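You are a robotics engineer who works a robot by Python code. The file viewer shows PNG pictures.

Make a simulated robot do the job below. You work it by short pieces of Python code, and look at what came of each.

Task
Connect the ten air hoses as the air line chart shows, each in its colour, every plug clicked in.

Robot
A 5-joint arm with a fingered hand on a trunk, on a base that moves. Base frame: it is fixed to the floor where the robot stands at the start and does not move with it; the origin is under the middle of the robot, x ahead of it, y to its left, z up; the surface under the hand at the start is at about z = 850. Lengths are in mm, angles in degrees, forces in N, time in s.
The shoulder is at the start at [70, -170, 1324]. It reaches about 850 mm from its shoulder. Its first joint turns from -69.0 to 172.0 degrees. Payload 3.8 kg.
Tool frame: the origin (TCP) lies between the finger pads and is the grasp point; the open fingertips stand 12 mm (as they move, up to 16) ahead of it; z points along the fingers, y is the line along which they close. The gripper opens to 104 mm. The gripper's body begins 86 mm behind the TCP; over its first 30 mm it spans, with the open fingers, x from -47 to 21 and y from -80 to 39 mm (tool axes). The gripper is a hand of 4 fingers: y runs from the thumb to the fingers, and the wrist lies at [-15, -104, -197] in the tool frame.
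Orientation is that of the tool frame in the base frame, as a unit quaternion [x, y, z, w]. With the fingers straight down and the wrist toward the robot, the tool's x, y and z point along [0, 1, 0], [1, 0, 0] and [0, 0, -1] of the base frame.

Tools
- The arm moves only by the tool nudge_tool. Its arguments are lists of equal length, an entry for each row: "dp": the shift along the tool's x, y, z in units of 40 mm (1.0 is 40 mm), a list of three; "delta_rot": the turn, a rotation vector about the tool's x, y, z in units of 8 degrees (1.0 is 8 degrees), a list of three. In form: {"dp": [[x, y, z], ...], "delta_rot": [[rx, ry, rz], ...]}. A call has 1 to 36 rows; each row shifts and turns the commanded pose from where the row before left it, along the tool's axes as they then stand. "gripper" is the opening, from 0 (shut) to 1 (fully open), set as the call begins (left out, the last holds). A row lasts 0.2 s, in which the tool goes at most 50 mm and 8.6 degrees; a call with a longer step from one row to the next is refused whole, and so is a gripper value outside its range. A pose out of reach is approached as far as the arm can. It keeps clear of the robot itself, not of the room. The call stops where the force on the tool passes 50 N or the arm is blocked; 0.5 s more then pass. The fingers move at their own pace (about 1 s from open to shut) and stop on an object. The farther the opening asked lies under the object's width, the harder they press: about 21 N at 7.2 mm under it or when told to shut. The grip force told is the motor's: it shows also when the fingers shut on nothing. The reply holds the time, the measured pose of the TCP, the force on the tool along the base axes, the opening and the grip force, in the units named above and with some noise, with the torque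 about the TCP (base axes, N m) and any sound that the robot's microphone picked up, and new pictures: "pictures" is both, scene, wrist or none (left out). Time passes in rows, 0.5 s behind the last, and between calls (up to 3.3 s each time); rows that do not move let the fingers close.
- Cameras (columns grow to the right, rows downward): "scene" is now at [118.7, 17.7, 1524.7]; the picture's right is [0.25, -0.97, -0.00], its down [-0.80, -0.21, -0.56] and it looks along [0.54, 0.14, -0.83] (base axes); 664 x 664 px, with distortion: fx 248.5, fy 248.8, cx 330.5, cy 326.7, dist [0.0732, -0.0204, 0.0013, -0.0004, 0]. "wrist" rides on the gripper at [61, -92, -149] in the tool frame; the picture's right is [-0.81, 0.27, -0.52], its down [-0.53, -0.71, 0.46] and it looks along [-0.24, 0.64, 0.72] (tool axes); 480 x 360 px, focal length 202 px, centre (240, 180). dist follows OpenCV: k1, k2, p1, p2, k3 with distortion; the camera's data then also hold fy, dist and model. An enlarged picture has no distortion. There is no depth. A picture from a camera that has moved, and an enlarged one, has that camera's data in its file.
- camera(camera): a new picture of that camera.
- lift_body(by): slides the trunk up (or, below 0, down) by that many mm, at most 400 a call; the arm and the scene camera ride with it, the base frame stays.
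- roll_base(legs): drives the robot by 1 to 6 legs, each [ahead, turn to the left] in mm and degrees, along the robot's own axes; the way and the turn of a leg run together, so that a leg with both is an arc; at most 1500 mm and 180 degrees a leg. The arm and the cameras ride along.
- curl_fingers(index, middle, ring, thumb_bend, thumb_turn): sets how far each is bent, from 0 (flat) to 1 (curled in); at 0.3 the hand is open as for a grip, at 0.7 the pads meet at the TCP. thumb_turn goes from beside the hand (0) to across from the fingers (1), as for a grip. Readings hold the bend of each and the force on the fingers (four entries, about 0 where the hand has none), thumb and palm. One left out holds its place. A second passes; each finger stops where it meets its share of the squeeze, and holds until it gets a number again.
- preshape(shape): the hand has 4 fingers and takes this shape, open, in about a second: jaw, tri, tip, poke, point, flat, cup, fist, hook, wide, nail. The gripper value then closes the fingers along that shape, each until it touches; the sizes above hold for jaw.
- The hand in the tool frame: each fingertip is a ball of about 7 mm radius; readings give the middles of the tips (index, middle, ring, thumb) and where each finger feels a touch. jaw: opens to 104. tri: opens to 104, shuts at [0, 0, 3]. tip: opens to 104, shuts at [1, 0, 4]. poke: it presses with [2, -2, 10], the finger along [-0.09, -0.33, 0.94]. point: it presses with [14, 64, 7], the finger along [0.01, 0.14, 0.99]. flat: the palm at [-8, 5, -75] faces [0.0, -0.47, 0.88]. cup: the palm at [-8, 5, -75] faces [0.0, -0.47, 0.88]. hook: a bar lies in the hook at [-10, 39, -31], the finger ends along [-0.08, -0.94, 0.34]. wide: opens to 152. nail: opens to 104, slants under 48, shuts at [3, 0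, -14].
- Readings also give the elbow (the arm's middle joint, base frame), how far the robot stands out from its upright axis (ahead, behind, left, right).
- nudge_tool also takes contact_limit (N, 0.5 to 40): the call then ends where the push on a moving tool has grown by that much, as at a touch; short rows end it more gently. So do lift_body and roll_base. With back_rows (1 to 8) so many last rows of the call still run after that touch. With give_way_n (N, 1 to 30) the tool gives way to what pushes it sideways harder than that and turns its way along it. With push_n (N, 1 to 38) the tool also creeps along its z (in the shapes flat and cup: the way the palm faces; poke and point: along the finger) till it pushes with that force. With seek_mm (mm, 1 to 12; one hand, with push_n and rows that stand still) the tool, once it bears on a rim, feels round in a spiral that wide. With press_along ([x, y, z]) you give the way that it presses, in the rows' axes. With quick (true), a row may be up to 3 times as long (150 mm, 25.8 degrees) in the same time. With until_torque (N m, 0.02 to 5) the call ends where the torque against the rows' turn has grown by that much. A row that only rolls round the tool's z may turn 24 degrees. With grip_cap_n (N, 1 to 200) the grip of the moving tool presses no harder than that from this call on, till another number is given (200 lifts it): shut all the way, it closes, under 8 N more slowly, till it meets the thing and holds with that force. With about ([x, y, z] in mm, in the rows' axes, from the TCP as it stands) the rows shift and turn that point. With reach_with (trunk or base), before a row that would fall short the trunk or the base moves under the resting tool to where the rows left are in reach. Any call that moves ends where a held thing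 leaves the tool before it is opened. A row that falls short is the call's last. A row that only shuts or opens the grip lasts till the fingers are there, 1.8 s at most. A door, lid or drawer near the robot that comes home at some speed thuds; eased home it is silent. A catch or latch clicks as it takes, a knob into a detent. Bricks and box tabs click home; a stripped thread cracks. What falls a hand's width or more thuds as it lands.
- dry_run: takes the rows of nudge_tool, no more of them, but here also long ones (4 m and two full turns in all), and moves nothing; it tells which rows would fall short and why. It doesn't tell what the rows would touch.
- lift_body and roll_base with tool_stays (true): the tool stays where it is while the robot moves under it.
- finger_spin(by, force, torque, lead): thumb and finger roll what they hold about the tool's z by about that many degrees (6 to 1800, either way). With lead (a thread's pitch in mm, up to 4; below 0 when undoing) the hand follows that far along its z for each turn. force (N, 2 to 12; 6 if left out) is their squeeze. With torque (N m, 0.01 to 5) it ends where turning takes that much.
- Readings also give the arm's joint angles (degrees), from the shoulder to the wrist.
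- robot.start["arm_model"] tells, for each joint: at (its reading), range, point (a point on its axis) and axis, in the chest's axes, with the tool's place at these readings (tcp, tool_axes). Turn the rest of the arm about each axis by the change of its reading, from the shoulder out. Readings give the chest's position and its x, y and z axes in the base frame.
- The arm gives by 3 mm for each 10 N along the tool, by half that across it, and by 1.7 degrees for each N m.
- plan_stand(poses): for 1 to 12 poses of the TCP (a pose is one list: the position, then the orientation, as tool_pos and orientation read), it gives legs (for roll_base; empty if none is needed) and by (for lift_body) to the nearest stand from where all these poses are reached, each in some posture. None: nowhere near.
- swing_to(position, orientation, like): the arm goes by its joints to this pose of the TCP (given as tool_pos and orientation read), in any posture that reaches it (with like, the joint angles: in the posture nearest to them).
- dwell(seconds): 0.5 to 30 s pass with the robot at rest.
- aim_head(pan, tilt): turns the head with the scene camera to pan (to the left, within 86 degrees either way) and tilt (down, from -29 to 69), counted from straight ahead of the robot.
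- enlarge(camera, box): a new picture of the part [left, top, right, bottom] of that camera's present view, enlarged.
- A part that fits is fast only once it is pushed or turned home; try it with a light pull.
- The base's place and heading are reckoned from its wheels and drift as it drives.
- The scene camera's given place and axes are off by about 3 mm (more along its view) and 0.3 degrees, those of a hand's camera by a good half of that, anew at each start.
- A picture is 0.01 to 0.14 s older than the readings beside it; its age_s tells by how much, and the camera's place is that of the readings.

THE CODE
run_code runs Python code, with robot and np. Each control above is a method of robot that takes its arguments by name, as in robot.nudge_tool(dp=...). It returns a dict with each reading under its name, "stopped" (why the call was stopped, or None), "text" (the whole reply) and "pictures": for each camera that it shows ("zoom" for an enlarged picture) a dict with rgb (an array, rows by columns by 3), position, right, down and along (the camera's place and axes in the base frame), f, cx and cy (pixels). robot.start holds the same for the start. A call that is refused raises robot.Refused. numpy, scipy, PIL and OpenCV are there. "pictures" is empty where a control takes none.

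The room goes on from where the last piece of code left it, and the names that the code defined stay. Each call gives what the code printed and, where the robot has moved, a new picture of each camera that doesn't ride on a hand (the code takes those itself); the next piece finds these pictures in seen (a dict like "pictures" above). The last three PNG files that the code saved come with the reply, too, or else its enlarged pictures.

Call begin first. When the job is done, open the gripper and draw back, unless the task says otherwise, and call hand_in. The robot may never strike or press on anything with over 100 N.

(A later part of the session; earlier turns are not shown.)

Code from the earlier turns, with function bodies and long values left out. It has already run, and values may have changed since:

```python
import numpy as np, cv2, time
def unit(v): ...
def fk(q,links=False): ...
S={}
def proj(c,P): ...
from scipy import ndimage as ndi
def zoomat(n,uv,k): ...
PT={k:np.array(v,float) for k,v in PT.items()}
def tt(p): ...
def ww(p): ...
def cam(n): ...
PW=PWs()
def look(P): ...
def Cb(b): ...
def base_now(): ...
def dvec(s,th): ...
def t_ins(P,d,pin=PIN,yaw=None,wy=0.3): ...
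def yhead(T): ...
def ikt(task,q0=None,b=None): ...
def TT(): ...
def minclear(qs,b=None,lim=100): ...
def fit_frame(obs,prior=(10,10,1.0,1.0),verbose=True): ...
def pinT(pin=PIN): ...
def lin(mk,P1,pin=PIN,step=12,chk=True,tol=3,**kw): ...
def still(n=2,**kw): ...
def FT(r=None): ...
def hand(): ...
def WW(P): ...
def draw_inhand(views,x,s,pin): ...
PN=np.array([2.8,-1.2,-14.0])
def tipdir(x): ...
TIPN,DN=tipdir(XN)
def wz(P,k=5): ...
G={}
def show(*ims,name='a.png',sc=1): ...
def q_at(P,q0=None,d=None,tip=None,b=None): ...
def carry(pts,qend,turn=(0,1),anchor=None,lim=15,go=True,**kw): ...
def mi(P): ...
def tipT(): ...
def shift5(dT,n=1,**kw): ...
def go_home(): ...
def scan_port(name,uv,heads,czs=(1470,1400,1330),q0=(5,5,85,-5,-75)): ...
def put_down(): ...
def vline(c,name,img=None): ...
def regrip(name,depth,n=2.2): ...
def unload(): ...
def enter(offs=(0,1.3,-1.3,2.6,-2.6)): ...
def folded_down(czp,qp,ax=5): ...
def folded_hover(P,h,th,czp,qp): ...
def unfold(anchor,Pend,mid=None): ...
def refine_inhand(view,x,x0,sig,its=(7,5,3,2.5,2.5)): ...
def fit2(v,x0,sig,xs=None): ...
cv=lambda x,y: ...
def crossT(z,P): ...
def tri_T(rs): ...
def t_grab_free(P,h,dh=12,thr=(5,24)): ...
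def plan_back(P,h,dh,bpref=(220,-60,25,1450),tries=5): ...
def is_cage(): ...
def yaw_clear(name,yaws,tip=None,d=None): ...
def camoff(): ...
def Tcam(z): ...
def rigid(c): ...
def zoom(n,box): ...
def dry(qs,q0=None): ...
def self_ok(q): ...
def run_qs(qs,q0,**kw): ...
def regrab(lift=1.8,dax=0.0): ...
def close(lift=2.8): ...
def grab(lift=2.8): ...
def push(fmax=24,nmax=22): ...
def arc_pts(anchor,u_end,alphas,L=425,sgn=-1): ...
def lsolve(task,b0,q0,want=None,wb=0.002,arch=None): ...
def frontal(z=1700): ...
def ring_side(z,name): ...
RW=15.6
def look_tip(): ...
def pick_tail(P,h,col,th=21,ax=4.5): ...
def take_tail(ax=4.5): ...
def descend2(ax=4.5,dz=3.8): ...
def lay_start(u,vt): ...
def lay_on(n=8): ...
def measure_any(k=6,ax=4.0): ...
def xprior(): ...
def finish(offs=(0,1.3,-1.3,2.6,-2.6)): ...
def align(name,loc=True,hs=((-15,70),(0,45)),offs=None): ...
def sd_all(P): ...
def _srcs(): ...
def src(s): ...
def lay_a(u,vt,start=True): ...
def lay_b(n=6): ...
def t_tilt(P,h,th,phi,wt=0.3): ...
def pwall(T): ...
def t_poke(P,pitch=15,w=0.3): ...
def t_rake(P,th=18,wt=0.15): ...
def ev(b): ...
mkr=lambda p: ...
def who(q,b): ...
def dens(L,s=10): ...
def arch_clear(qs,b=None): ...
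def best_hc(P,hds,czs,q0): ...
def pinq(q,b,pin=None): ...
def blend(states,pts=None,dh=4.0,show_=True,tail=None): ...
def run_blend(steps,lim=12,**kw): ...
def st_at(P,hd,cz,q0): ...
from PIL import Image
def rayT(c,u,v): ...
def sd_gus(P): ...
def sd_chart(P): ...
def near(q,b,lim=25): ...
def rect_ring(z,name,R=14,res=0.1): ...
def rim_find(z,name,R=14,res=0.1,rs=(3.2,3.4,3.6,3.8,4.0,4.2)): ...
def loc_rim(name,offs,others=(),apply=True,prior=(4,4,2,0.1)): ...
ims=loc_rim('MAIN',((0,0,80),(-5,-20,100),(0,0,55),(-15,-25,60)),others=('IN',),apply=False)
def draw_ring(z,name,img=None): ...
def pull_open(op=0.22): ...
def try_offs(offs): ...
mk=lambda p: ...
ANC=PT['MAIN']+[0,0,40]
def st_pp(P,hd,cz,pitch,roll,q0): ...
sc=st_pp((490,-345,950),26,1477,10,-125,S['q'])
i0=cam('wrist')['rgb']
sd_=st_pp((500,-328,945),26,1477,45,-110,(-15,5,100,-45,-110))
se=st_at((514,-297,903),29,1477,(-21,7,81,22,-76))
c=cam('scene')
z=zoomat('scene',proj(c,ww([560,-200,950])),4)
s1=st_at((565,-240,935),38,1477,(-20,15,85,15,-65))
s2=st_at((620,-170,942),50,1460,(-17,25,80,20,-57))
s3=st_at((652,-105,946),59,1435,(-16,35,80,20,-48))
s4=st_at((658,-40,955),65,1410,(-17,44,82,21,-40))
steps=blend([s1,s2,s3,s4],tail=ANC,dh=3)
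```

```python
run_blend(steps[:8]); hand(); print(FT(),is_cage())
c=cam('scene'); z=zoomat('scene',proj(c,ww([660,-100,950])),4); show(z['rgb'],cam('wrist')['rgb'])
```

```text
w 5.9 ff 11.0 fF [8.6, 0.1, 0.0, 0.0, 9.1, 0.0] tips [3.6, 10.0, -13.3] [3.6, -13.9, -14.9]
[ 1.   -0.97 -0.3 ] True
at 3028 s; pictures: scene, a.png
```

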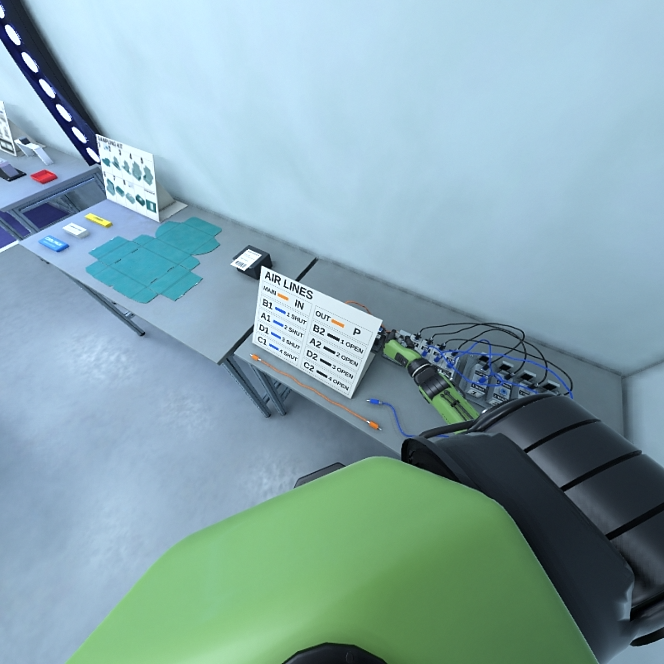

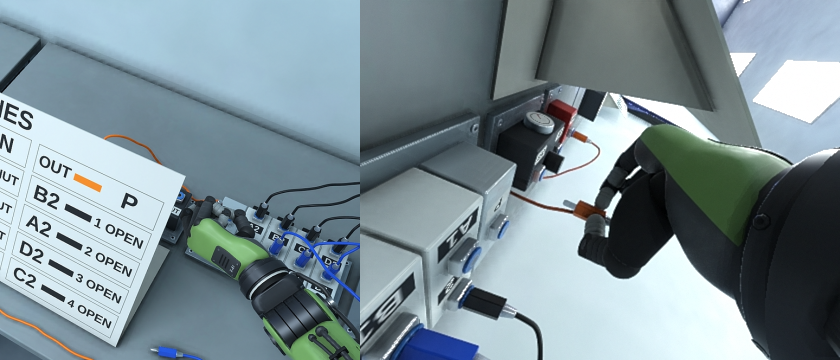

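```python
s3=st_at((690,-125,975),52,1450,(-8,25,80,15,-58))
s4=st_at((722,-65,975),57,1430,(-2,25,70,15,-58))
s5=st_at((700,-30,968),62,1415,(-8,35,75,18,-48))
s6=st_at((660,-32,962),65,1410,(-17,44,82,21,-40))
steps=blend([s3,s4,s5,s6],tail=ANC,dh=3)
```

```text
51 1455 [-14.  30.  82.  15. -53.] P [ 652. -148.  991.] d [ 0. -0. -1.] mid [ 654. -158.  997.] {'hand-chart': 44} 4 | {} 9 L 207
52 1450 [ -9.  32.  81.  11. -50.] P [ 687. -126. 1007.] d [-0. -0. -1.] mid [ 689. -137. 1013.] {} 1 | {} 6 L 193
54 1440 [ -7.  33.  80.   9. -49.] P [ 703.  -96. 1007.] d [ 0.  0. -1.] mid [ 710. -125. 1017.] {'hand-blocks': 45} 1 | {} 15 L 170
57 1430 [ -4.  34.  77.   8. -48.] P [ 719.  -66. 1007.] d [-0. -0. -1.] mid [ 727.  -95. 1017.] {} 14 | {} 26 L 151
60 1422 [ -6.  36.  79.   9. -46.] P [ 708.  -49. 1004.] d [ 0.  0. -1.] mid [ 717.  -78. 1011.] {} 15 | {'hand-chart': 45} 28 L 132
62 1415 [ -8.  39.  80.  11. -43.] P [ 697.  -31. 1000.] d [-0.  0. -1.] mid [ 707.  -60. 1008.] {'hand-chart': 45} 18 | {'arm-chart': 40, 'hand-chart': 40} 28 L 114
64 1412 [-12.  42.  81.  16. -41.] P [677. -33. 997.] d [ 0.  0. -1.] mid [ 683.  -49. 1000.] {'arm-chart': 40, 'hand-chart': 40} 13 | {'hand-blocks': 45, 'hand-chart': 42} 21 L 108
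65 1410 [-17.  44.  82.  21. -40.] P [657. -34. 994.] d [ 0.  0. -1.] mid [663. -50. 997.] {'hand-blocks': 45, 'hand-chart': 42} 6 | {'hand-blocks': 44, 'hand-chart': 33} 14 L 106
at 3028 s; pictures: none, as the robot has not moved
```

```python
run_blend(steps[:5]); hand(); i1=cam('wrist')['rgb']
run_blend(steps[5:]); hand(); print(FT(),is_cage())
c=look(ww([660,-60,950])); z=zoomat('scene',proj(c,ww([690,-40,950])),4); show(i1,z['rgb'],cam('wrist')['rgb'])
```

```text
w 5.6 ff 11.4 fF [9.5, 0.1, 0.0, 0.0, 10.0, 0.0] tips [6.6, 9.6, -12.5] [2.6, -12.8, -15.1]
w 5.6 ff 11.0 fF [9.4, 0.0, 0.0, 0.0, 9.9, 0.0] tips [6.6, 9.6, -12.5] [2.6, -12.8, -15.1]
[-0.22 -0.01 -0.2 ] True
at 3049 s; pictures: scene, a.png
```

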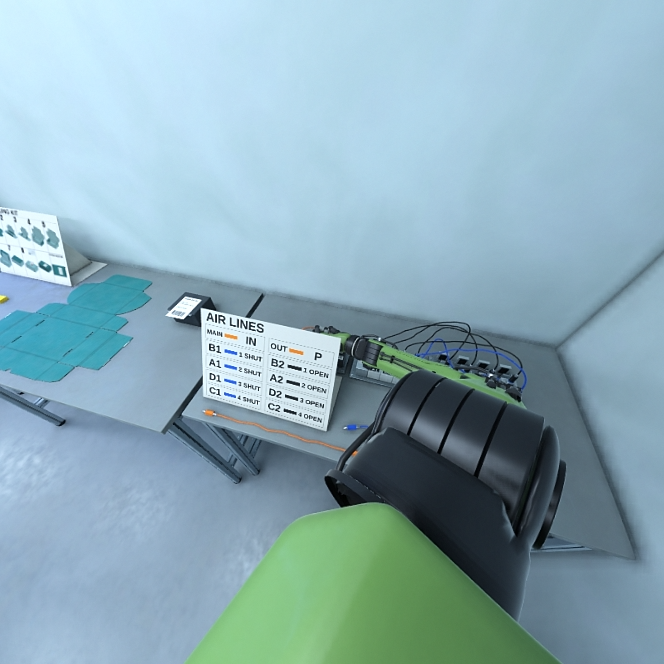

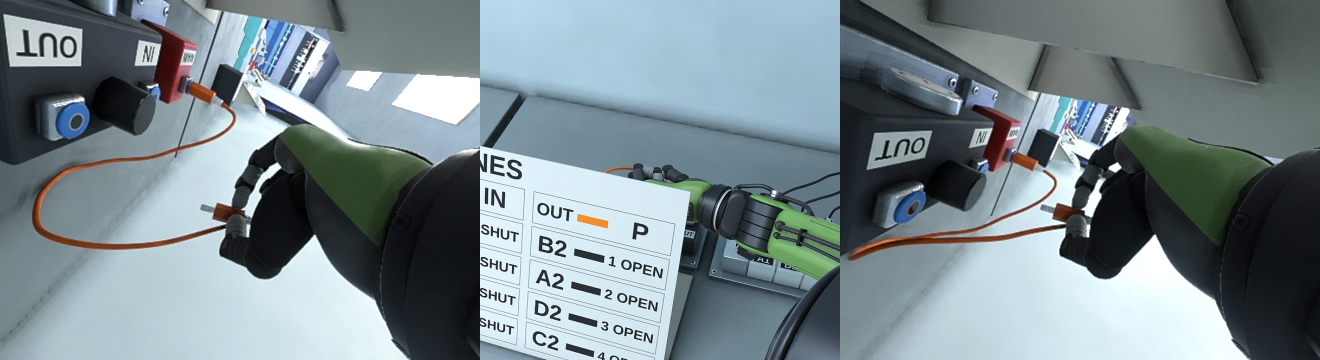

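```python
im=measure_any(ax=G['x'][0]); print(G['d'],G['tip'])
for hd,cz in ((65,1410),(65,1440),(64,1440),(63,1440),(63,1460),(62,1450)):
    b=base_now(); b[2:]=hd,cz
    for dz in (50,-12):
        q,e=q_at(PT['IN']+[0,0,dz],S['q'],b=b)
        print(hd,cz,dz,q.round(0),'yh %.0f'%yhead(Cb(b)@fk(q)),minclear([q],b,lim=50),round(arch_clear([q],b)),near(q,b,14) if dz<0 else '')
show(im)
```

```text
inhand [ 7.14 -0.43  4.63 11.18  0.94  5.45] score 0.27 [0.27, 0.27, 0.27] cage True
[0.98 0.02 0.19] [34.4  -1.09 -3.03]
65 1410 50 [-17.  45.  84.  17. -41.] yh 125 {'hand-blocks': 50, 'hand-chart': 31} 19 
65 1410 -12 [-11.  35.  72.  20. -50.] yh 119 {'hand-table': 35, 'hand-blocks': 5, 'hand-chart': 12} 40 ['c:[13, 29, -83] [580, -41, 935] 12', 'b:[2, -26, -15] [667, -56, 934] 5', 'b:[1, -38, -19] [669, -68, 935] 5', 'b:[2, -40, -35] [657, -77, 938] 7']
65 1440 50 [-15.  39.  79.  17. -45.] yh 122 {'arm-chart': 44, 'hand-chart': 30} 33 
65 1440 -12 [ -8.  31.  64.  24. -53.] yh 117 {'hand-table': 35, 'hand-blocks': 5, 'arm-chart': 44, 'hand-chart': 12} 49 ['c:[13, 29, -83] [580, -37, 935] 12', 'c:[3, 5, -95] [582, -63, 948] 14', 'b:[2, -26, -15] [666, -56, 934] 5', 'b:[1, -38, -19] [668, -68, 935] 5', 'b:[2, -40, -35] [655, -77, 938] 7']
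64 1440 50 [-13.  38.  80.  15. -47.] yh 120 {'arm-chart': 38, 'hand-chart': 25} 39 
64 1440 -12 [ -7.  29.  65.  22. -54.] yh 115 {'hand-table': 35, 'hand-blocks': 5, 'arm-chart': 39, 'hand-chart': 12} 55 ['c:[3, 5, -95] [581, -61, 948] 12', 'c:[13, 29, -83] [580, -35, 935] 12', 'b:[2, -26, -15] [665, -56, 934] 5', 'b:[1, -38, -19] [667, -68, 935] 5', 'b:[2, -40, -35] [654, -77, 938] 7']
63 1440 50 [-12.  36.  81.  12. -48.] yh 118 {'arm-chart': 33, 'hand-chart': 20} 45 
63 1440 -12 [ -6.  28.  65.  21. -56.] yh 114 {'hand-table': 35, 'hand-blocks': 5, 'arm-chart': 35, 'hand-chart': 10} 60 ['c:[3, 5, -95] [580, -59, 948] 10', 'c:[13, 29, -83] [580, -33, 935] 12', 'b:[2, -26, -15] [665, -56, 934] 5', 'b:[1, -38, -19] [666, -69, 935] 5', 'b:[2, -40, -35] [652, -77, 938] 7']
63 1460 50 [-10.  33.  77.  15. -51.] yh 116 {'arm-chart': 30, 'hand-chart': 16} 53 
63 1460 -12 [ -3.  26.  59.  24. -58.] yh 113 {'hand-table': 35, 'hand-blocks': 5, 'arm-chart': 31, 'hand-chart': 9} 64 ['c:[3, 5, -95] [580, -58, 948] 9', 'c:[13, 29, -83] [580, -32, 935] 13', 'b:[2, -26, -15] [664, -56, 934] 5', 'b:[1, -38, -19] [665, -69, 935] 5', 'b:[3, -14, -13] [661, -45, 932] 7']
62 1450 50 [-10.  33.  80.  11. -51.] yh 115 {'arm-chart': 27, 'hand-chart': 13} 55 
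62 1450 -12 [ -4.  26.  63.  21. -58.] yh 112 {'hand-table': 35, 'hand-blocks': 5, 'arm-chart': 29, 'hand-chart': 8} 66 ['c:[3, 5, -95] [579, -57, 948] 8', 'c:[13, 29, -83] [580, -31, 935] 13', 'b:[2, -26, -15] [664, -56, 934] 5', 'b:[1, -38, -19] [665, -69, 935] 5', 'b:[3, -14, -13] [661, -45, 932] 7']
at 3049 s; pictures: a.png
```

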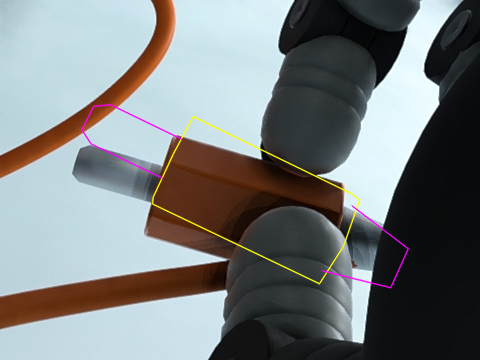

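```python
src('measure_any fit2 xprior refine_inhand tipdir inhand_pose')
print(xprior(), S['r'].get('touch'))
```

```text
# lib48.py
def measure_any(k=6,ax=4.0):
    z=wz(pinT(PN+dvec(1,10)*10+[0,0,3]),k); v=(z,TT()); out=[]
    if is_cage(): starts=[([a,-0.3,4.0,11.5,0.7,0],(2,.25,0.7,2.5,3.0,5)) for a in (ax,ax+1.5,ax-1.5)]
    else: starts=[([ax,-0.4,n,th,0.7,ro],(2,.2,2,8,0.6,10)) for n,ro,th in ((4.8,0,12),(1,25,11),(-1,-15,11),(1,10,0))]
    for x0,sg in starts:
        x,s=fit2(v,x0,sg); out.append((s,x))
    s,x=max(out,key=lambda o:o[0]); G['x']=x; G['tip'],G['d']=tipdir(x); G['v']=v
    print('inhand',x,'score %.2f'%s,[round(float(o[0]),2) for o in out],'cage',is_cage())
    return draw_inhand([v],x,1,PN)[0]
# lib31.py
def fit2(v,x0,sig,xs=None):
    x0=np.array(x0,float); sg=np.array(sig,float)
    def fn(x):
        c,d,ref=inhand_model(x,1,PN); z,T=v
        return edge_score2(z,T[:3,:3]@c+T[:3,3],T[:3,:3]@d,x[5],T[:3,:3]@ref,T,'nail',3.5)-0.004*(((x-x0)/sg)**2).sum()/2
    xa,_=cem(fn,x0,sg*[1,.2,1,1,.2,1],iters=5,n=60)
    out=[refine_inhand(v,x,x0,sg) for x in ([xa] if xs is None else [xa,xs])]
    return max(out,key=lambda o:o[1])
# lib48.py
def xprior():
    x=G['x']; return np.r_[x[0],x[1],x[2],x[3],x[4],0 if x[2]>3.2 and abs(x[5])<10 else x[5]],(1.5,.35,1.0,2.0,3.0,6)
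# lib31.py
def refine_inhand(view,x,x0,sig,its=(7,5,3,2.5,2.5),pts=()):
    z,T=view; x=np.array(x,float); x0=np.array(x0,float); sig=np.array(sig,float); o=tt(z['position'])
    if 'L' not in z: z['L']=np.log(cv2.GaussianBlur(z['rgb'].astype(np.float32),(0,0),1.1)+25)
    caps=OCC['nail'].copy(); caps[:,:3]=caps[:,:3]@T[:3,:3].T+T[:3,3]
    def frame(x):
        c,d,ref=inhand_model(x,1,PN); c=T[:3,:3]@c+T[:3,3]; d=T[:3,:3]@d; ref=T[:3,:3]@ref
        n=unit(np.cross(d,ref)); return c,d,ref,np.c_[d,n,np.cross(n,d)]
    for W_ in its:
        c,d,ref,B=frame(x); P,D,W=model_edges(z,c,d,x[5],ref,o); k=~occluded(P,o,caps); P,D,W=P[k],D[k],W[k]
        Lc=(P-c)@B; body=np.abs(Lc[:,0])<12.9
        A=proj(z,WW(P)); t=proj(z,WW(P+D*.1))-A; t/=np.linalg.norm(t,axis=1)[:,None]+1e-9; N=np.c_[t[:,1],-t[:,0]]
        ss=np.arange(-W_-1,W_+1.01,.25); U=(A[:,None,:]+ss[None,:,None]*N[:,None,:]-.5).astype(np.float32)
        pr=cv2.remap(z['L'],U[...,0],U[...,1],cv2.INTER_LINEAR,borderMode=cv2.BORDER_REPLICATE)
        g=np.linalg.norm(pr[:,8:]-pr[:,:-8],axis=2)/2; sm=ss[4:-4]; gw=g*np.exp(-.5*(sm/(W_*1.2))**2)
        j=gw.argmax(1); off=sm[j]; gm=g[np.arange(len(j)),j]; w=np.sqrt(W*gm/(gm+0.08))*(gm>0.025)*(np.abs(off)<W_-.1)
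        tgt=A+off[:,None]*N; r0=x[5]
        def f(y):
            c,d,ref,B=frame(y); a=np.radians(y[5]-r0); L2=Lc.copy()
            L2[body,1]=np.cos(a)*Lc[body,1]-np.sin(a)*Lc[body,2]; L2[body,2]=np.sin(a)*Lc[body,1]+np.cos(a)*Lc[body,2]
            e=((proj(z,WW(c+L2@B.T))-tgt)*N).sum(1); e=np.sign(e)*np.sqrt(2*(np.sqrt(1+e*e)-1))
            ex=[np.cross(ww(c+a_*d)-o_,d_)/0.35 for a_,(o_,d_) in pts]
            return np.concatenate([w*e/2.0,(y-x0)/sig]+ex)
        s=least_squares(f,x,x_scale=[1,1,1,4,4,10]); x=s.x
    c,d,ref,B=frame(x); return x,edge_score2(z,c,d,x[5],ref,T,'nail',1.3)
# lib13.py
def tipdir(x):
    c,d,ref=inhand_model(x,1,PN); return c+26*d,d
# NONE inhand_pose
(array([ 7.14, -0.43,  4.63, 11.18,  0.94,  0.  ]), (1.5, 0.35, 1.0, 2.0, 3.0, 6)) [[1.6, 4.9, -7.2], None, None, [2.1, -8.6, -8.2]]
at 3049 s; pictures: none, as the robot has not moved
```

```python
open('/workdir/runs/start0/lib59.py','w').write('''
def measure_any(k=6,ax=4.0):
    z=wz(pinT(PN+dvec(1,10)*10+[0,0,3]),k); v=(z,TT()); out=[]
    if is_cage(): starts=[([ax,-0.3,4.0,11.5,sd,0],(2,.25,0.7,2.5,3.5,5)) for sd in (0.7,-5,-10,6)]
    else: starts=[([ax,-0.4,n,th,0.7,ro],(2,.2,2,8,0.6,10)) for n,ro,th in ((4.8,0,12),(1,25,11),(-1,-15,11),(1,10,0))]
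    for x0,sg in starts:
        x,s=fit2(v,x0,sg); out.append((s,x))
    s,x=max(out,key=lambda o:o[0]); G['x']=x; G['tip'],G['d']=tipdir(x); G['v']=v
    print('inhand',x,'score %.2f'%s,[round(float(o[0]),2) for o in out],'cage',is_cage())
    return draw_inhand([v],x,1,PN)[0]
''')
exec(open('/workdir/runs/start0/lib59.py').read())
i0=measure_any(ax=6.5)
r=still(8,gripper=0.0,grip_cap_n=4); hand()
i1=measure_any(ax=6.5)
show(i0,i1)
```

```text
inhand [  7.66  -0.55   5.1   13.21 -10.01  10.72] score 0.47 [0.27, 0.39, 0.47, 0.28] cage True
w 5.0 ff 4.4 fF [5.1, 0.0, 0.0, 0.1, 5.3, 0.0] tips [4.5, 8.2, -13.0] [1.6, -13.4, -14.0]
inhand [ 5.97 -0.84  6.6  11.73 -6.73 10.99] score 0.48 [0.29, 0.48, 0.47, 0.31] cage True
at 3051 s; pictures: scene, a.png
```

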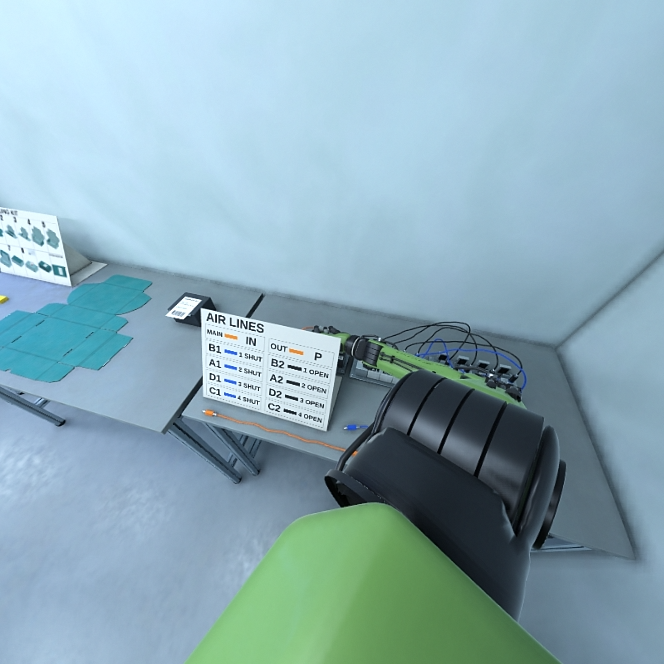

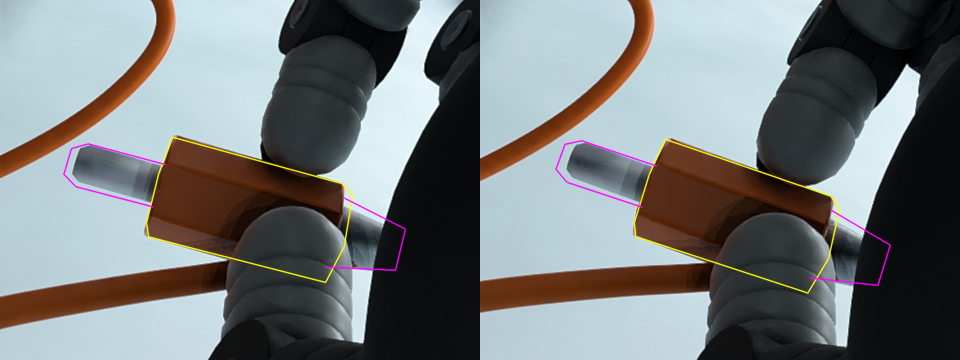

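```python
r=still(3,gripper=0.0,grip_cap_n=7)
G['dfix']=unit(np.array([G['d'][0],-0.02,G['d'][2]]))
mi0=mi
mi=lambda p:t_ins(np.array(p,float),G['dfix'],pin=G['tip'])
b=base_now(); b[2:]=64.3,1440
q,e=ikt(mi(PT['IN']+[0,0,75]),S['q'],b); run_blend([(64.3,1440,q)]); hand()
ims=loc_rim('IN',((0,0,105),(0,12,100),(0,0,70),(5,5,50)),others=('OUT',),apply=False)
Image.fromarray(np.hstack(ims)).save('b.png'); hand(); print(minclear([S['q']]))
```

```text
w 4.8 ff 7.2 fF [7.2, 0.0, 0.1, 0.0, 7.4, 0.0] tips [4.5, 8.2, -13.0] [1.6, -13.4, -14.0]
(0, 0, 105) IN [-2.8  1.5] s 0.44 r 3.6 cam [ -69. -156.  109.]
Traceback (most recent call last):
  File "code374", line 7, in <module>
    ims=loc_rim('IN',((0,0,105),(0,12,100),(0,0,70),(5,5,50)),others=('OUT',),apply=False)
RuntimeError: not clear {'hand-blocks': 95, 'arm-chart': 33, 'hand-chart': 3}
at 3056 s; pictures: scene, 3665_zoom.png
```

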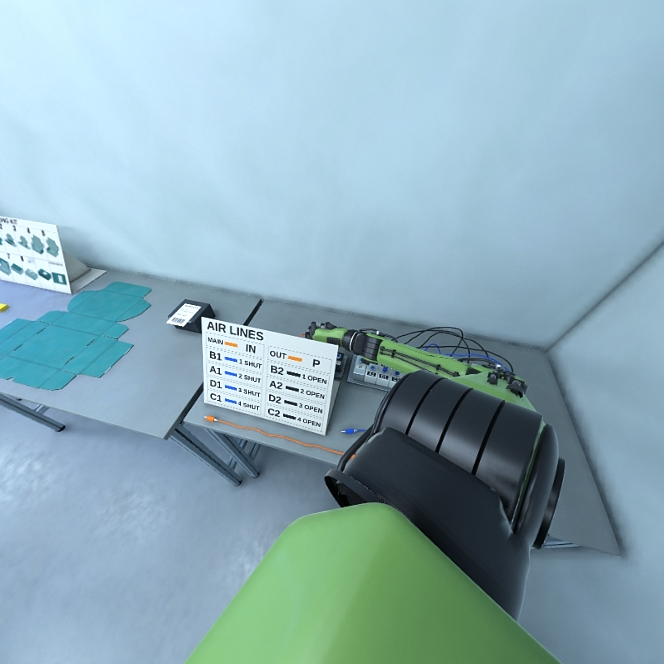

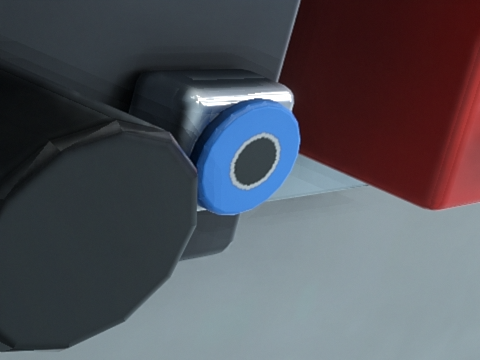

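```python
print(minclear([S['q']]))
ims=loc_rim('IN',((0,0,105),(3,-3,92),(0,0,72),(0,0,52),(0,0,36)),others=('OUT',),apply=False)
Image.fromarray(np.hstack(ims)).save('b.png'); hand(); print(minclear([S['q']]))
```

```text
{'hand-blocks': 90, 'arm-chart': 48, 'hand-chart': 11}
(0, 0, 105) IN [-2.1  0.7] s 0.44 r 3.6 cam [ -67. -157.  106.]
(3, -3, 92) IN [-2.4  0.7] s 0.43 r 3.6 cam [ -71. -156.   94.]
(0, 0, 72) IN [-5.3 -1.7] s 0.39 r 3.6 cam [ -82. -153.   73.]
(0, 0, 72) OUT [ 6.9 -6.3] s 0.87 r 4.2 cam [-82. -83.  73.]
(0, 0, 52) IN [-2.8 -1.7] s 0.32 r 3.6 cam [ -84. -149.   55.]
(0, 0, 52) OUT [6.  2.6] s 0.40 r 3.2 cam [-84. -79.  55.]
(0, 0, 36) IN [-2.5  0.3] s 0.24 r 3.6 cam [ -91. -147.   39.]
(0, 0, 36) OUT [3.6 7. ] s 0.85 r 3.4 cam [-91. -77.  39.]
w 4.8 ff 6.6 fF [7.2, 0.0, 0.0, 0.0, 7.4, 0.0] tips [4.5, 8.2, -13.0] [1.6, -13.4, -14.0]
{'hand-table': 80, 'arm-blocks': 84, 'hand-blocks': 48, 'arm-chart': 38, 'hand-chart': 22}
at 3063 s; pictures: scene
```

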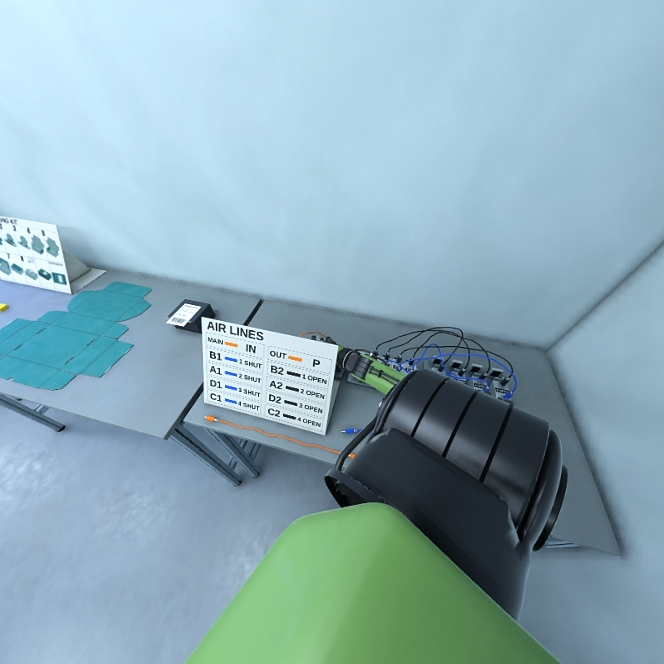

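View /workdir/runs/start0/b.png

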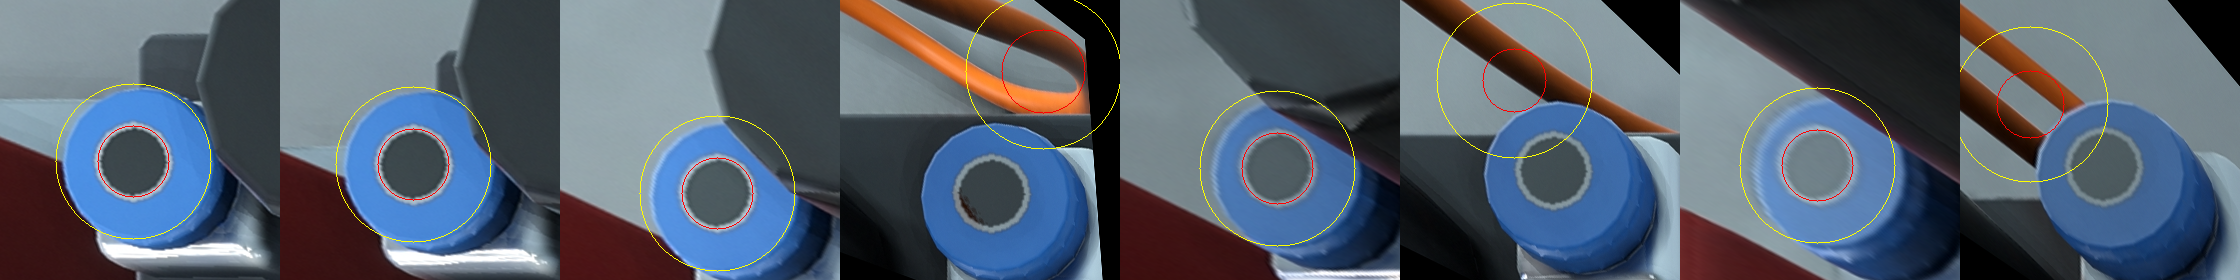

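```python
obs=[o for o in G['obs'] if o[1]=='IN']; fit_frame(obs,prior=(4,4,0.5,0.1))
open('/workdir/runs/start0/lib60.py','w').write('''
def ring_side(z,name):
    a=cv2.GaussianBlur(z['rgb'].astype(np.float32),(0,0),1.0); R,Gc,B=a[...,0],a[...,1],a[...,2]
    m=((B-R)/(B+R+20)>0.25)&((Gc-R)>0.2*(B-R))
    o=tt(z['position']); P=PT[name]; w=unit(P-o); s=unit(np.cross(w,[0,0,1]))
    A=np.arange(-20,20,.1); Z=np.arange(-8,3,.1); AA,ZZ=np.meshgrid(A,Z)
    uv=proj(z,WW((P+AA[...,None]*s+ZZ[...,None]*np.array([0,0,1.])).reshape(-1,3))).reshape(AA.shape+(2,)).astype(np.float32)
    M=cv2.remap(m.astype(np.uint8),uv[...,0]-.5,uv[...,1]-.5,cv2.INTER_NEAREST)
    lab,n=ndi.label(ndi.binary_opening(M,iterations=2)); alt=None
    for k in range(1,n+1):
        yy,xx=np.nonzero(lab==k); W=(xx.max()-xx.min())*.1; c=(A[xx.max()]+A[xx.min()])/2
        if name=='IN':
            c=A[xx.min()]+RW/2
            if 7<W<16.6 and abs(c)<3.5: return s*c,W
            continue
        if 14.6<W<16.6 and abs(c)<3.5: return s*c,W
        if W>20:
            c=min((A[xx.max()]-RW/2,A[xx.min()]+RW/2),key=abs)
            if abs(c)<3.5: alt=(s*c,W)
    return alt
''')
exec(open('/workdir/runs/start0/lib60.py').read())
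G['port']='IN'; xs=[]
i0=measure_any(ax=6.5); xs.append(G['x'])
lin(mi,PT['IN']+[0,0,20],pin=G['tip'],step=6); still(2); i1=measure_any(ax=6.5); xs.append(G['x'])
G['xf']=G['x']=np.mean(xs,0); G['tip'],G['d']=tipdir(G['x']); print(G['x'],G['tip'],G['d'],RW)
lin(mi,PT['IN']+[0,0,7],pin=G['tip'],step=4,contact_limit=3); still(3)
es,ed,dz,sd,w,okr,s=look_tip(); print('side %.1f depth %.1f z %.1f ring %s sc %.2f'%(es,ed,dz,okr,s),G['x'],TT()[:3,:3]@G['d'],minclear([S['q']]))
show(i1,G['img'],cam('wrist')['rgb'])
```

```text
frame: n 5 shift [-1.52  0.68 -0.18  0.  ] rms 0.42
inhand [ 6.69 -0.55  5.16 13.41 -7.13  1.31] score 0.33 [0.31, 0.33, 0.27, 0.27] cage True
inhand [ 6.13 -0.83  6.03 11.84 -6.77 10.26] score 0.40 [0.32, 0.3, 0.4, 0.33] cage True
[ 6.41 -0.69  5.6  12.62 -6.95  5.79] [32.97 -5.81 -1.51] [ 0.97 -0.12  0.22] 15.6
   refit [ 5.83 -0.95  7.19 11.21 -5.04 11.81]
side -0.5 depth -0.1 z 7.9 ring True sc 0.49 [ 5.83 -0.95  7.19 11.21 -5.04 11.81] [ 0.02 -0.07 -1.  ] {'hand-table': 53, 'arm-blocks': 73, 'hand-blocks': 22, 'arm-chart': 38, 'hand-chart': 16}
at 3067 s; pictures: scene, a.png
```

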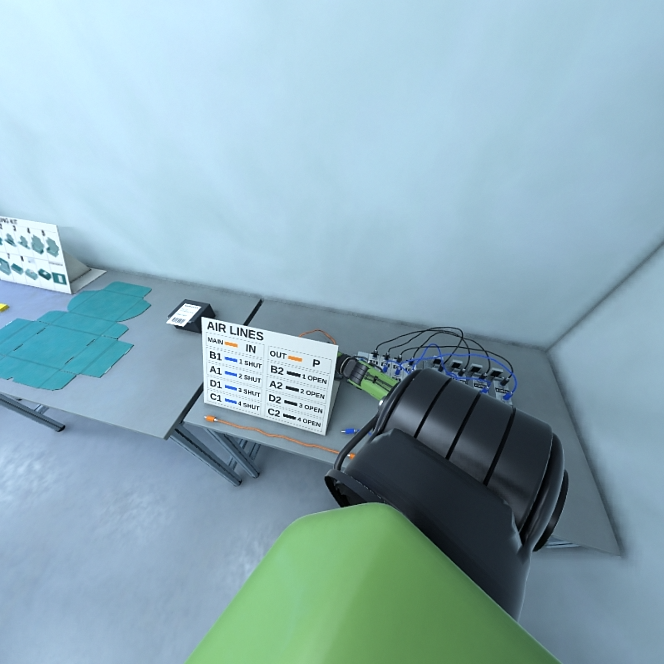

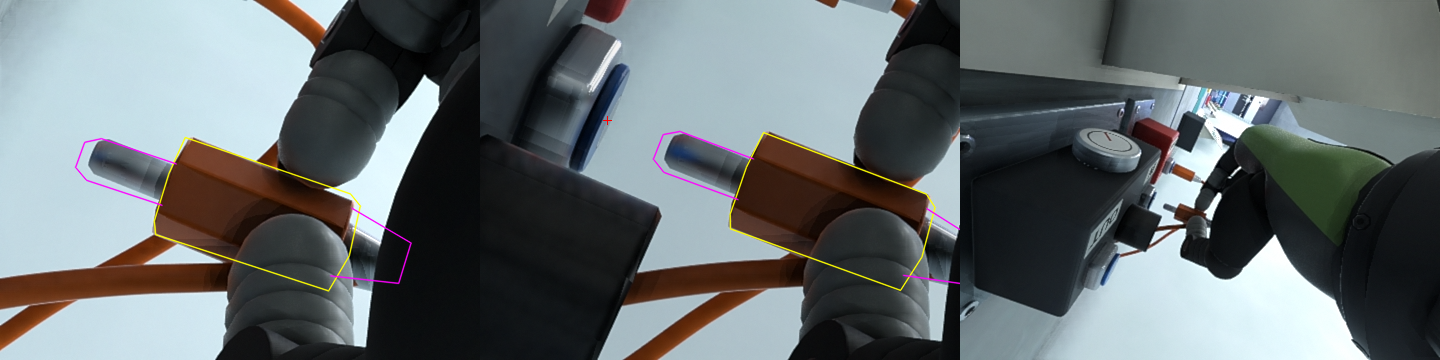

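```python
G['dfix']=unit(np.array([G['d'][0],-0.05,G['d'][2]]))
lin(mi,PT['IN']+[0,0,5],pin=G['tip'],step=3,contact_limit=3,chk=False); still(2)
ok=enter(); print(ok,minclear([S['q']])); hand()
z=wz(PT['IN']+[0,0,12],7); show(G['img'],draw_ring(z,'IN',draw_inhand([(z,TT())],G['x'],1,PN)[0]))
```

```text
side -2.2 depth 1.0 z 3.6 ring True sc 0.48 n 7.2 th 11 tilt 2.0
  side 0.1 depth -1.4 z 2.5 ring True sc 0.47 n 7.2 th 11 tilt 2.1
  side 0.1 depth -1.4 z 2.6 ring True sc 0.47 n 7.2 th 11 tilt 2.0
probe 0 depth -7.3 [-0.14 -0.48  1.54]
True {'arm-table': 81, 'hand-table': 30, 'arm-blocks': 56, 'hand-blocks': 5, 'arm-chart': 45, 'hand-chart': 10}
w 4.9 ff 7.0 fF [7.1, 0.0, 0.0, 0.0, 7.0, 0.0] tips [4.5, 8.2, -13.0] [1.6, -13.4, -14.0]
at 3075 s; pictures: scene, a.png
```

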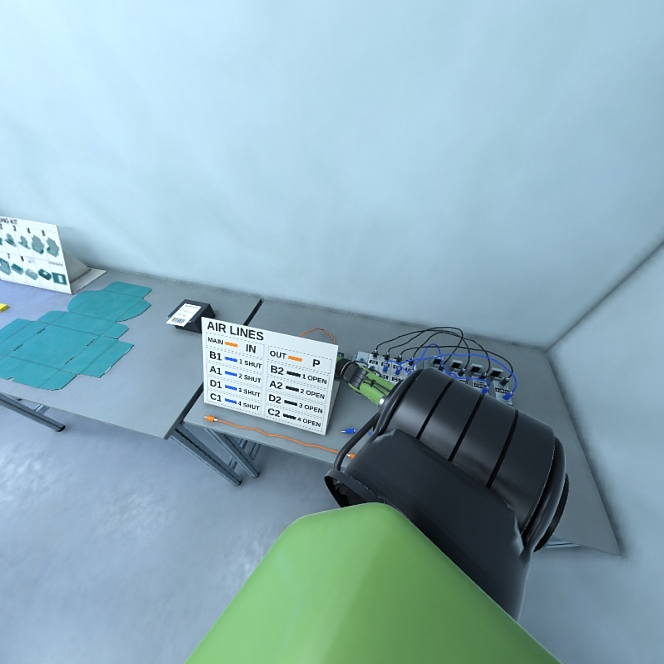

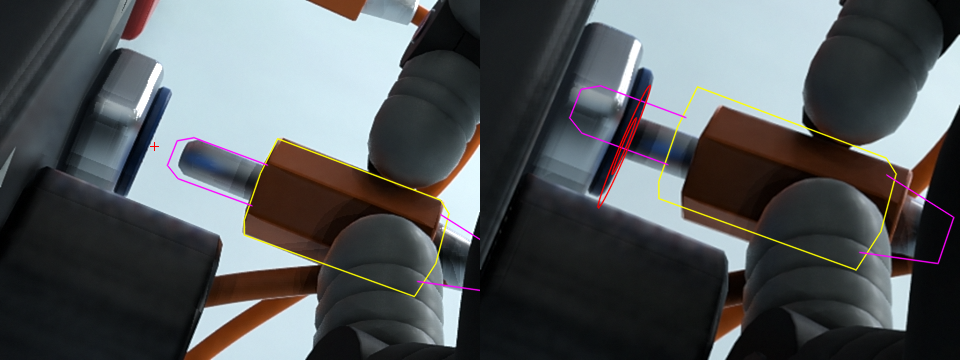

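```python
src('regrip unload shift5 vline')
im=measure_any(ax=3.5); print(tipT()-PT['IN'],TT()[:3,:3]@G['d'],near(S['q'],base_now(),14),FT()); show(im,zoom('wrist',[140,140,300,260])['rgb'])
```

```text
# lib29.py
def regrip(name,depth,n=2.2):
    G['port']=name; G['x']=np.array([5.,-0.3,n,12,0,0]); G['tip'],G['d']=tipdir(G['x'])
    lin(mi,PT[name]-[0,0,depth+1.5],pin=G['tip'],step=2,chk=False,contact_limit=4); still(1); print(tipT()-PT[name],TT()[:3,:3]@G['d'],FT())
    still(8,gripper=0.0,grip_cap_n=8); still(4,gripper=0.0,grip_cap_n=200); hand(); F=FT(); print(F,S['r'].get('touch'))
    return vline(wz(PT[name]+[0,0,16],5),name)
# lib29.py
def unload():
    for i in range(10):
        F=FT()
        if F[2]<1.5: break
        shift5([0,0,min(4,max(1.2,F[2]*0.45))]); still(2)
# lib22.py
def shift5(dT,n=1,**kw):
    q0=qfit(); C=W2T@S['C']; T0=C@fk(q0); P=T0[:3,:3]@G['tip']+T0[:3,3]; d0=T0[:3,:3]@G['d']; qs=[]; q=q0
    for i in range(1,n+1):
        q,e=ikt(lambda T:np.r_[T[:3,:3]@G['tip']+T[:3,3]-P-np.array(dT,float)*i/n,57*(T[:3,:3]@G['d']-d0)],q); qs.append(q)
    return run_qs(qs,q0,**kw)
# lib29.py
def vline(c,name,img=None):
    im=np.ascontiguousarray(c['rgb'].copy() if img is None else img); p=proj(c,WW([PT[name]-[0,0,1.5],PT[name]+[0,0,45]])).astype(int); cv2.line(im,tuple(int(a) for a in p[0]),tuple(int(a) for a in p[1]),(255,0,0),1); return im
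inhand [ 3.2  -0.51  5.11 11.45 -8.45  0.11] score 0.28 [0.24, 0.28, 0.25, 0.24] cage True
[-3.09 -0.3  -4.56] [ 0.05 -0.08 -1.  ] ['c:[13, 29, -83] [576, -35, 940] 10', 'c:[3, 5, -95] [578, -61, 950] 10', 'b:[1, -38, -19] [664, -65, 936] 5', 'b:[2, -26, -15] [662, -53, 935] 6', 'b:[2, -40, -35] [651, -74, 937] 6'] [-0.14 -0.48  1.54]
at 3075 s; pictures: a.png
```

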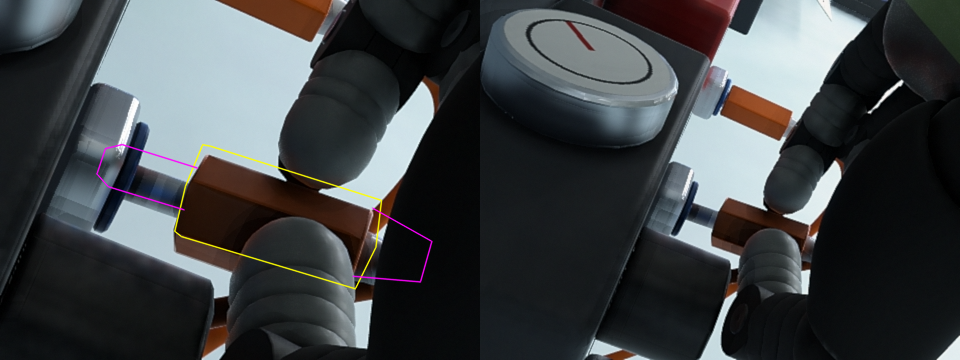

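```python
def pic(k=6): return wz(pinT(PN+dvec(1,10)*10+[0,0,3]),k)['rgb']
print(S['r'].get('touch'),S['r']['fingertips'])
i0=pic()
r=still(5,gripper=0.0,grip_cap_n=11); hand(); print(r.get('touch'),FT())
i1=pic(); show(i0,i1)
```

```text
[[-1.1, 2.9, -6.9], None, None, [-1.5, -9.9, -6.2]] [[4.5, 8.2, -13.0], [-9.1, -2.7, -58.2], [-25.1, -4.3, -65.7], [1.6, -13.4, -14.0]]
w 4.4 ff 10.8 fF [11.9, 0.0, 0.0, 0.1, 12.1, 0.0] tips [4.1, 8.0, -13.1] [1.6, -13.4, -14.0]
[[-1.4, 2.5, -7.7], None, None, [-2.2, -9.7, -5.5]] [-0.37 -0.18  0.88]
at 3076 s; pictures: scene, a.png
```

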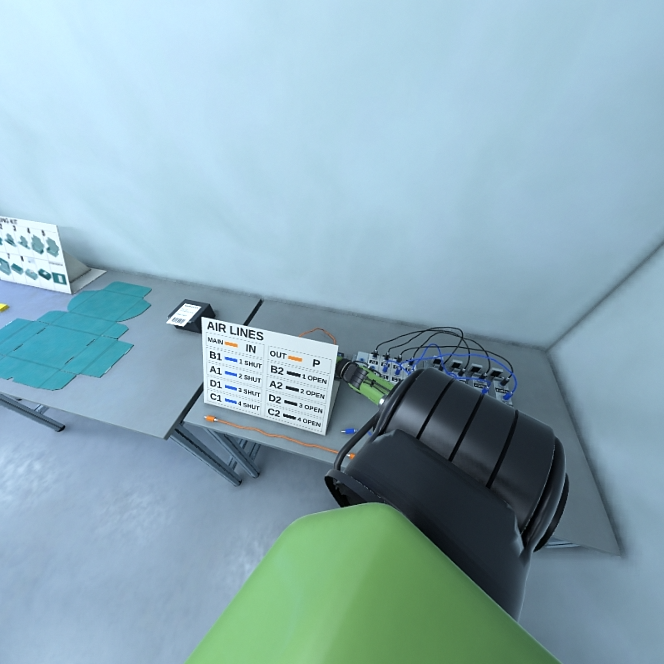

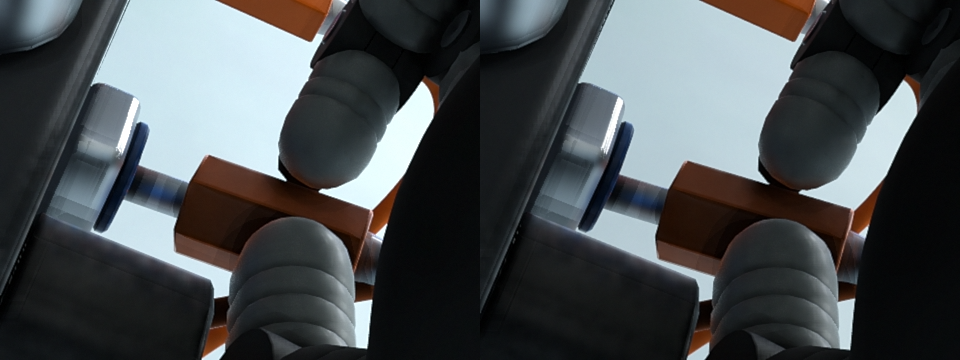

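```python
yv=TT()[:3,1]*[1,1,0]
r=shift5(-yv*1.5,n=1,gripper=0.165); r=still(2); hand(); print(FT(),r.get('touch'))
z=wz(PT['IN']+[0,0,16],6); show(vline(z,'IN',draw_ring(z,'IN')),cam('wrist')['rgb'])
```

```text
w 17.5 ff 0.1 fF [0.1, 0.0, 0.0, 0.1, 0.0, 0.0] tips [3.3, 16.3, -13.9] [3.3, -17.5, -15.3]
[-0.02  0.24  0.1 ] None
at 3078 s; pictures: scene, a.png
```

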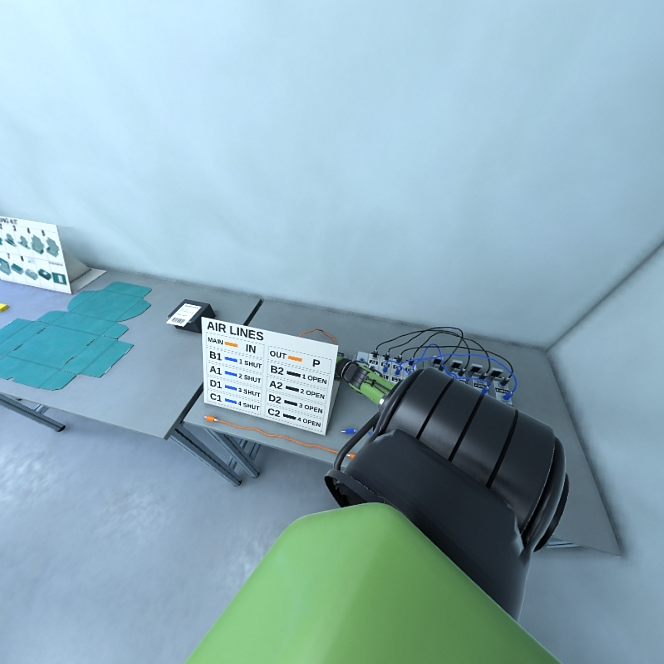

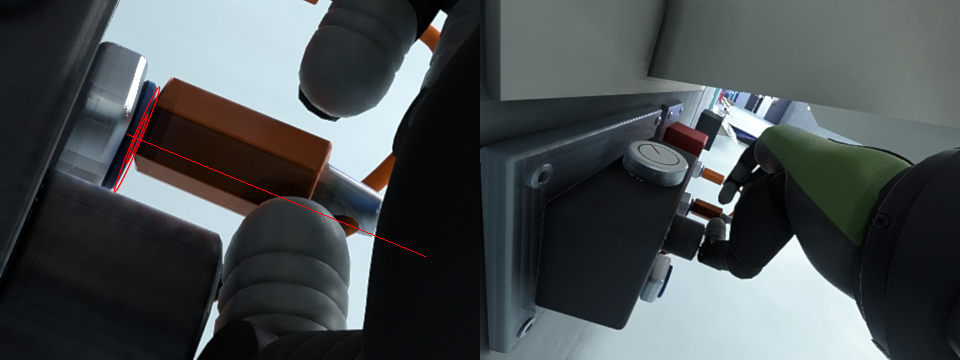

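```python
G['x']=np.array([6.5,-0.3,3.7,11.3,0,0]); G['tip'],G['d']=tipdir(G['x']); G['dfix']=unit(np.array([G['d'][0],0.0,G['d'][2]]))
hd=unit(np.cross([0,0,-1],TT()[:3,1])); print(tipT()-PT['IN'],hd)
V=[wz(PT['IN']+[5,5,18],5)]
P0=tipT()
for dz,bk in ((22,2),(50,3),(85,0)):
    r=lin(mi,P0-hd*bk+[0,0,dz],pin=G['tip'],step=5,contact_limit=3,chk=False); still(3); print(r['stopped'],minclear([S['q']]),FT())
    V.append(wz(PT['IN']+[5,5,18],5))
show(*[draw_ring(v,'IN') for v in V[1:]])
```

```text
[-3.73  1.51 -8.43] [0.89 0.45 0.  ]
None {'hand-table': 61, 'arm-blocks': 79, 'hand-blocks': 30, 'arm-chart': 37, 'hand-chart': 14} [0.2  0.06 0.13]
None {'hand-table': 87, 'arm-blocks': 86, 'hand-blocks': 51, 'arm-chart': 41, 'hand-chart': 23} [-0.28 -0.12  0.27]
None {'hand-blocks': 76, 'arm-chart': 42, 'hand-chart': 19} [ 0.    0.09 -0.05]
at 3085 s; pictures: scene, a.png
```

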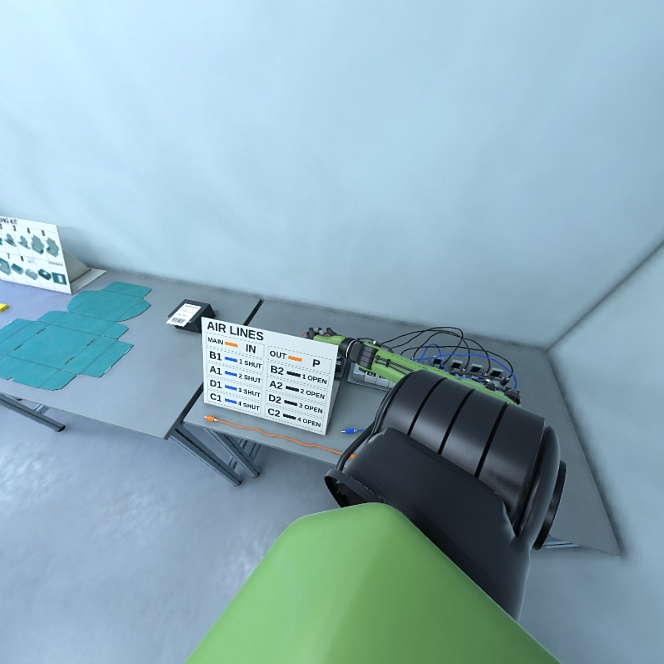

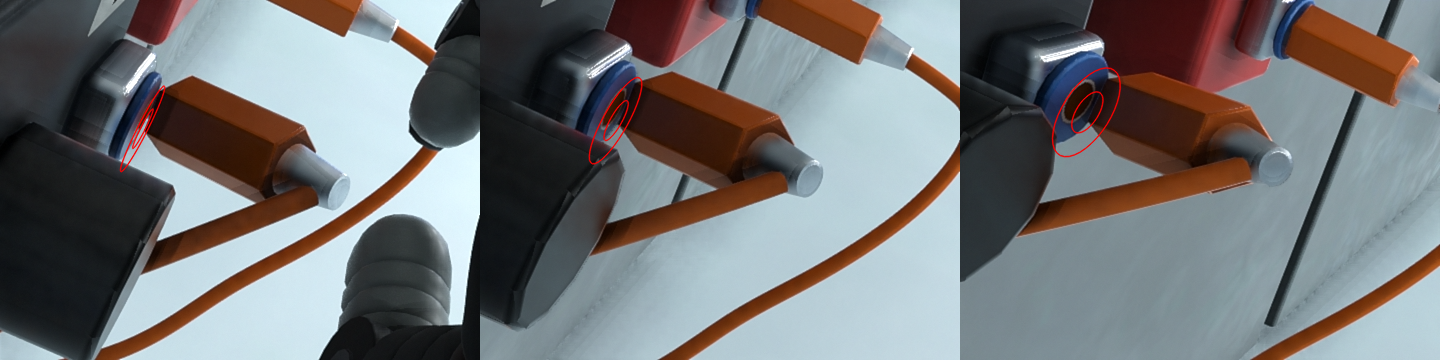

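```python
hole=[(141,121),(137,104),(118,101)]; top=[(339,192),(330,177),(315,163)]
corr=[np.array(proj(v,PW['IN']))-np.array(h_) for v,h_ in zip(V[1:],hole)]; print(corr)
def tri_c(pts):
    A=np.zeros((3,3)); b=np.zeros(3); R=[]
    for v,p,c_ in zip(V[1:],pts,corr):
        o,d=rayT(v,*(np.array(p)+c_)); M=np.eye(3)-np.outer(d,d); A+=M; b+=M@o; R.append((o,d))
    P=np.linalg.solve(A,b); return P,[round(float(np.linalg.norm(np.cross(P-o,d))),2) for o,d in R]
print('cone top',tri_c(top),PT['IN'])
print('corner top',tri_c([(303,125),(778-480,113),(1251-960,110)]))
print('corner bottom',tri_c([(191,76),(668-480,72),(1150-960,72)]))
z=wz(PT['IN']+[15,-25,0],2.2); c=look(ww([700,-60,900])); show(z['rgb'],zoomat('scene',proj(c,ww([700,-60,920])),6)['rgb'])
```

```text
[array([1.99, 7.62]), array([-0.72, 16.51]), array([ 9.63, 11.42])]
cone top (array([652.07, -39.3 , 944.93]), [0.44, 0.71, 0.27]) [660.  -31.7 911. ]
corner top (array([650.07, -28.66, 935.25]), [0.64, 0.62, 0.12])
corner bottom (array([656.13, -19.38, 914.14]), [0.67, 1.09, 0.42])
Traceback (most recent call last):
  File "code382", line 11, in <module>
    z=wz(PT['IN']+[15,-25,0],2.2); c=look(ww([700,-60,900])); show(z['rgb'],zoomat('scene',proj(c,ww([700,-60,920])),6)['rgb'])
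TypeError: 'list' object is not callable
at 3085 s; pictures: 3745_zoom.png
```

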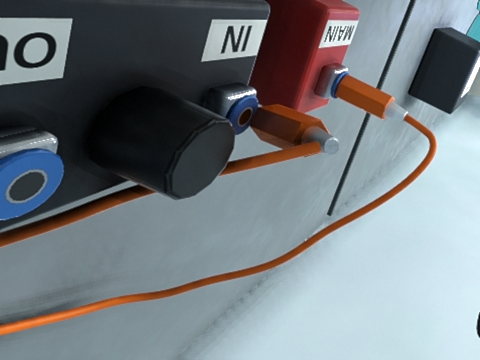

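```python
for n in 'look wz zoomat proj show cam zoom upd ww tt ray tri mark match'.split(): print(n,type(globals()[n]).__name__,end='; ')
print()
import dis
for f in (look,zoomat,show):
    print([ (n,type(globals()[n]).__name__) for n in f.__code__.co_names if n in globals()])
```

```text
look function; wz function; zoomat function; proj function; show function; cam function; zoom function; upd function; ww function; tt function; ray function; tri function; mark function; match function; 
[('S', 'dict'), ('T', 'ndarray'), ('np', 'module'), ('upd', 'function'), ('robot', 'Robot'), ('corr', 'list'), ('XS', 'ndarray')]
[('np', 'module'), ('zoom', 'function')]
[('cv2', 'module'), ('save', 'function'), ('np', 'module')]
at 3085 s; pictures: none, as the robot has not moved
```

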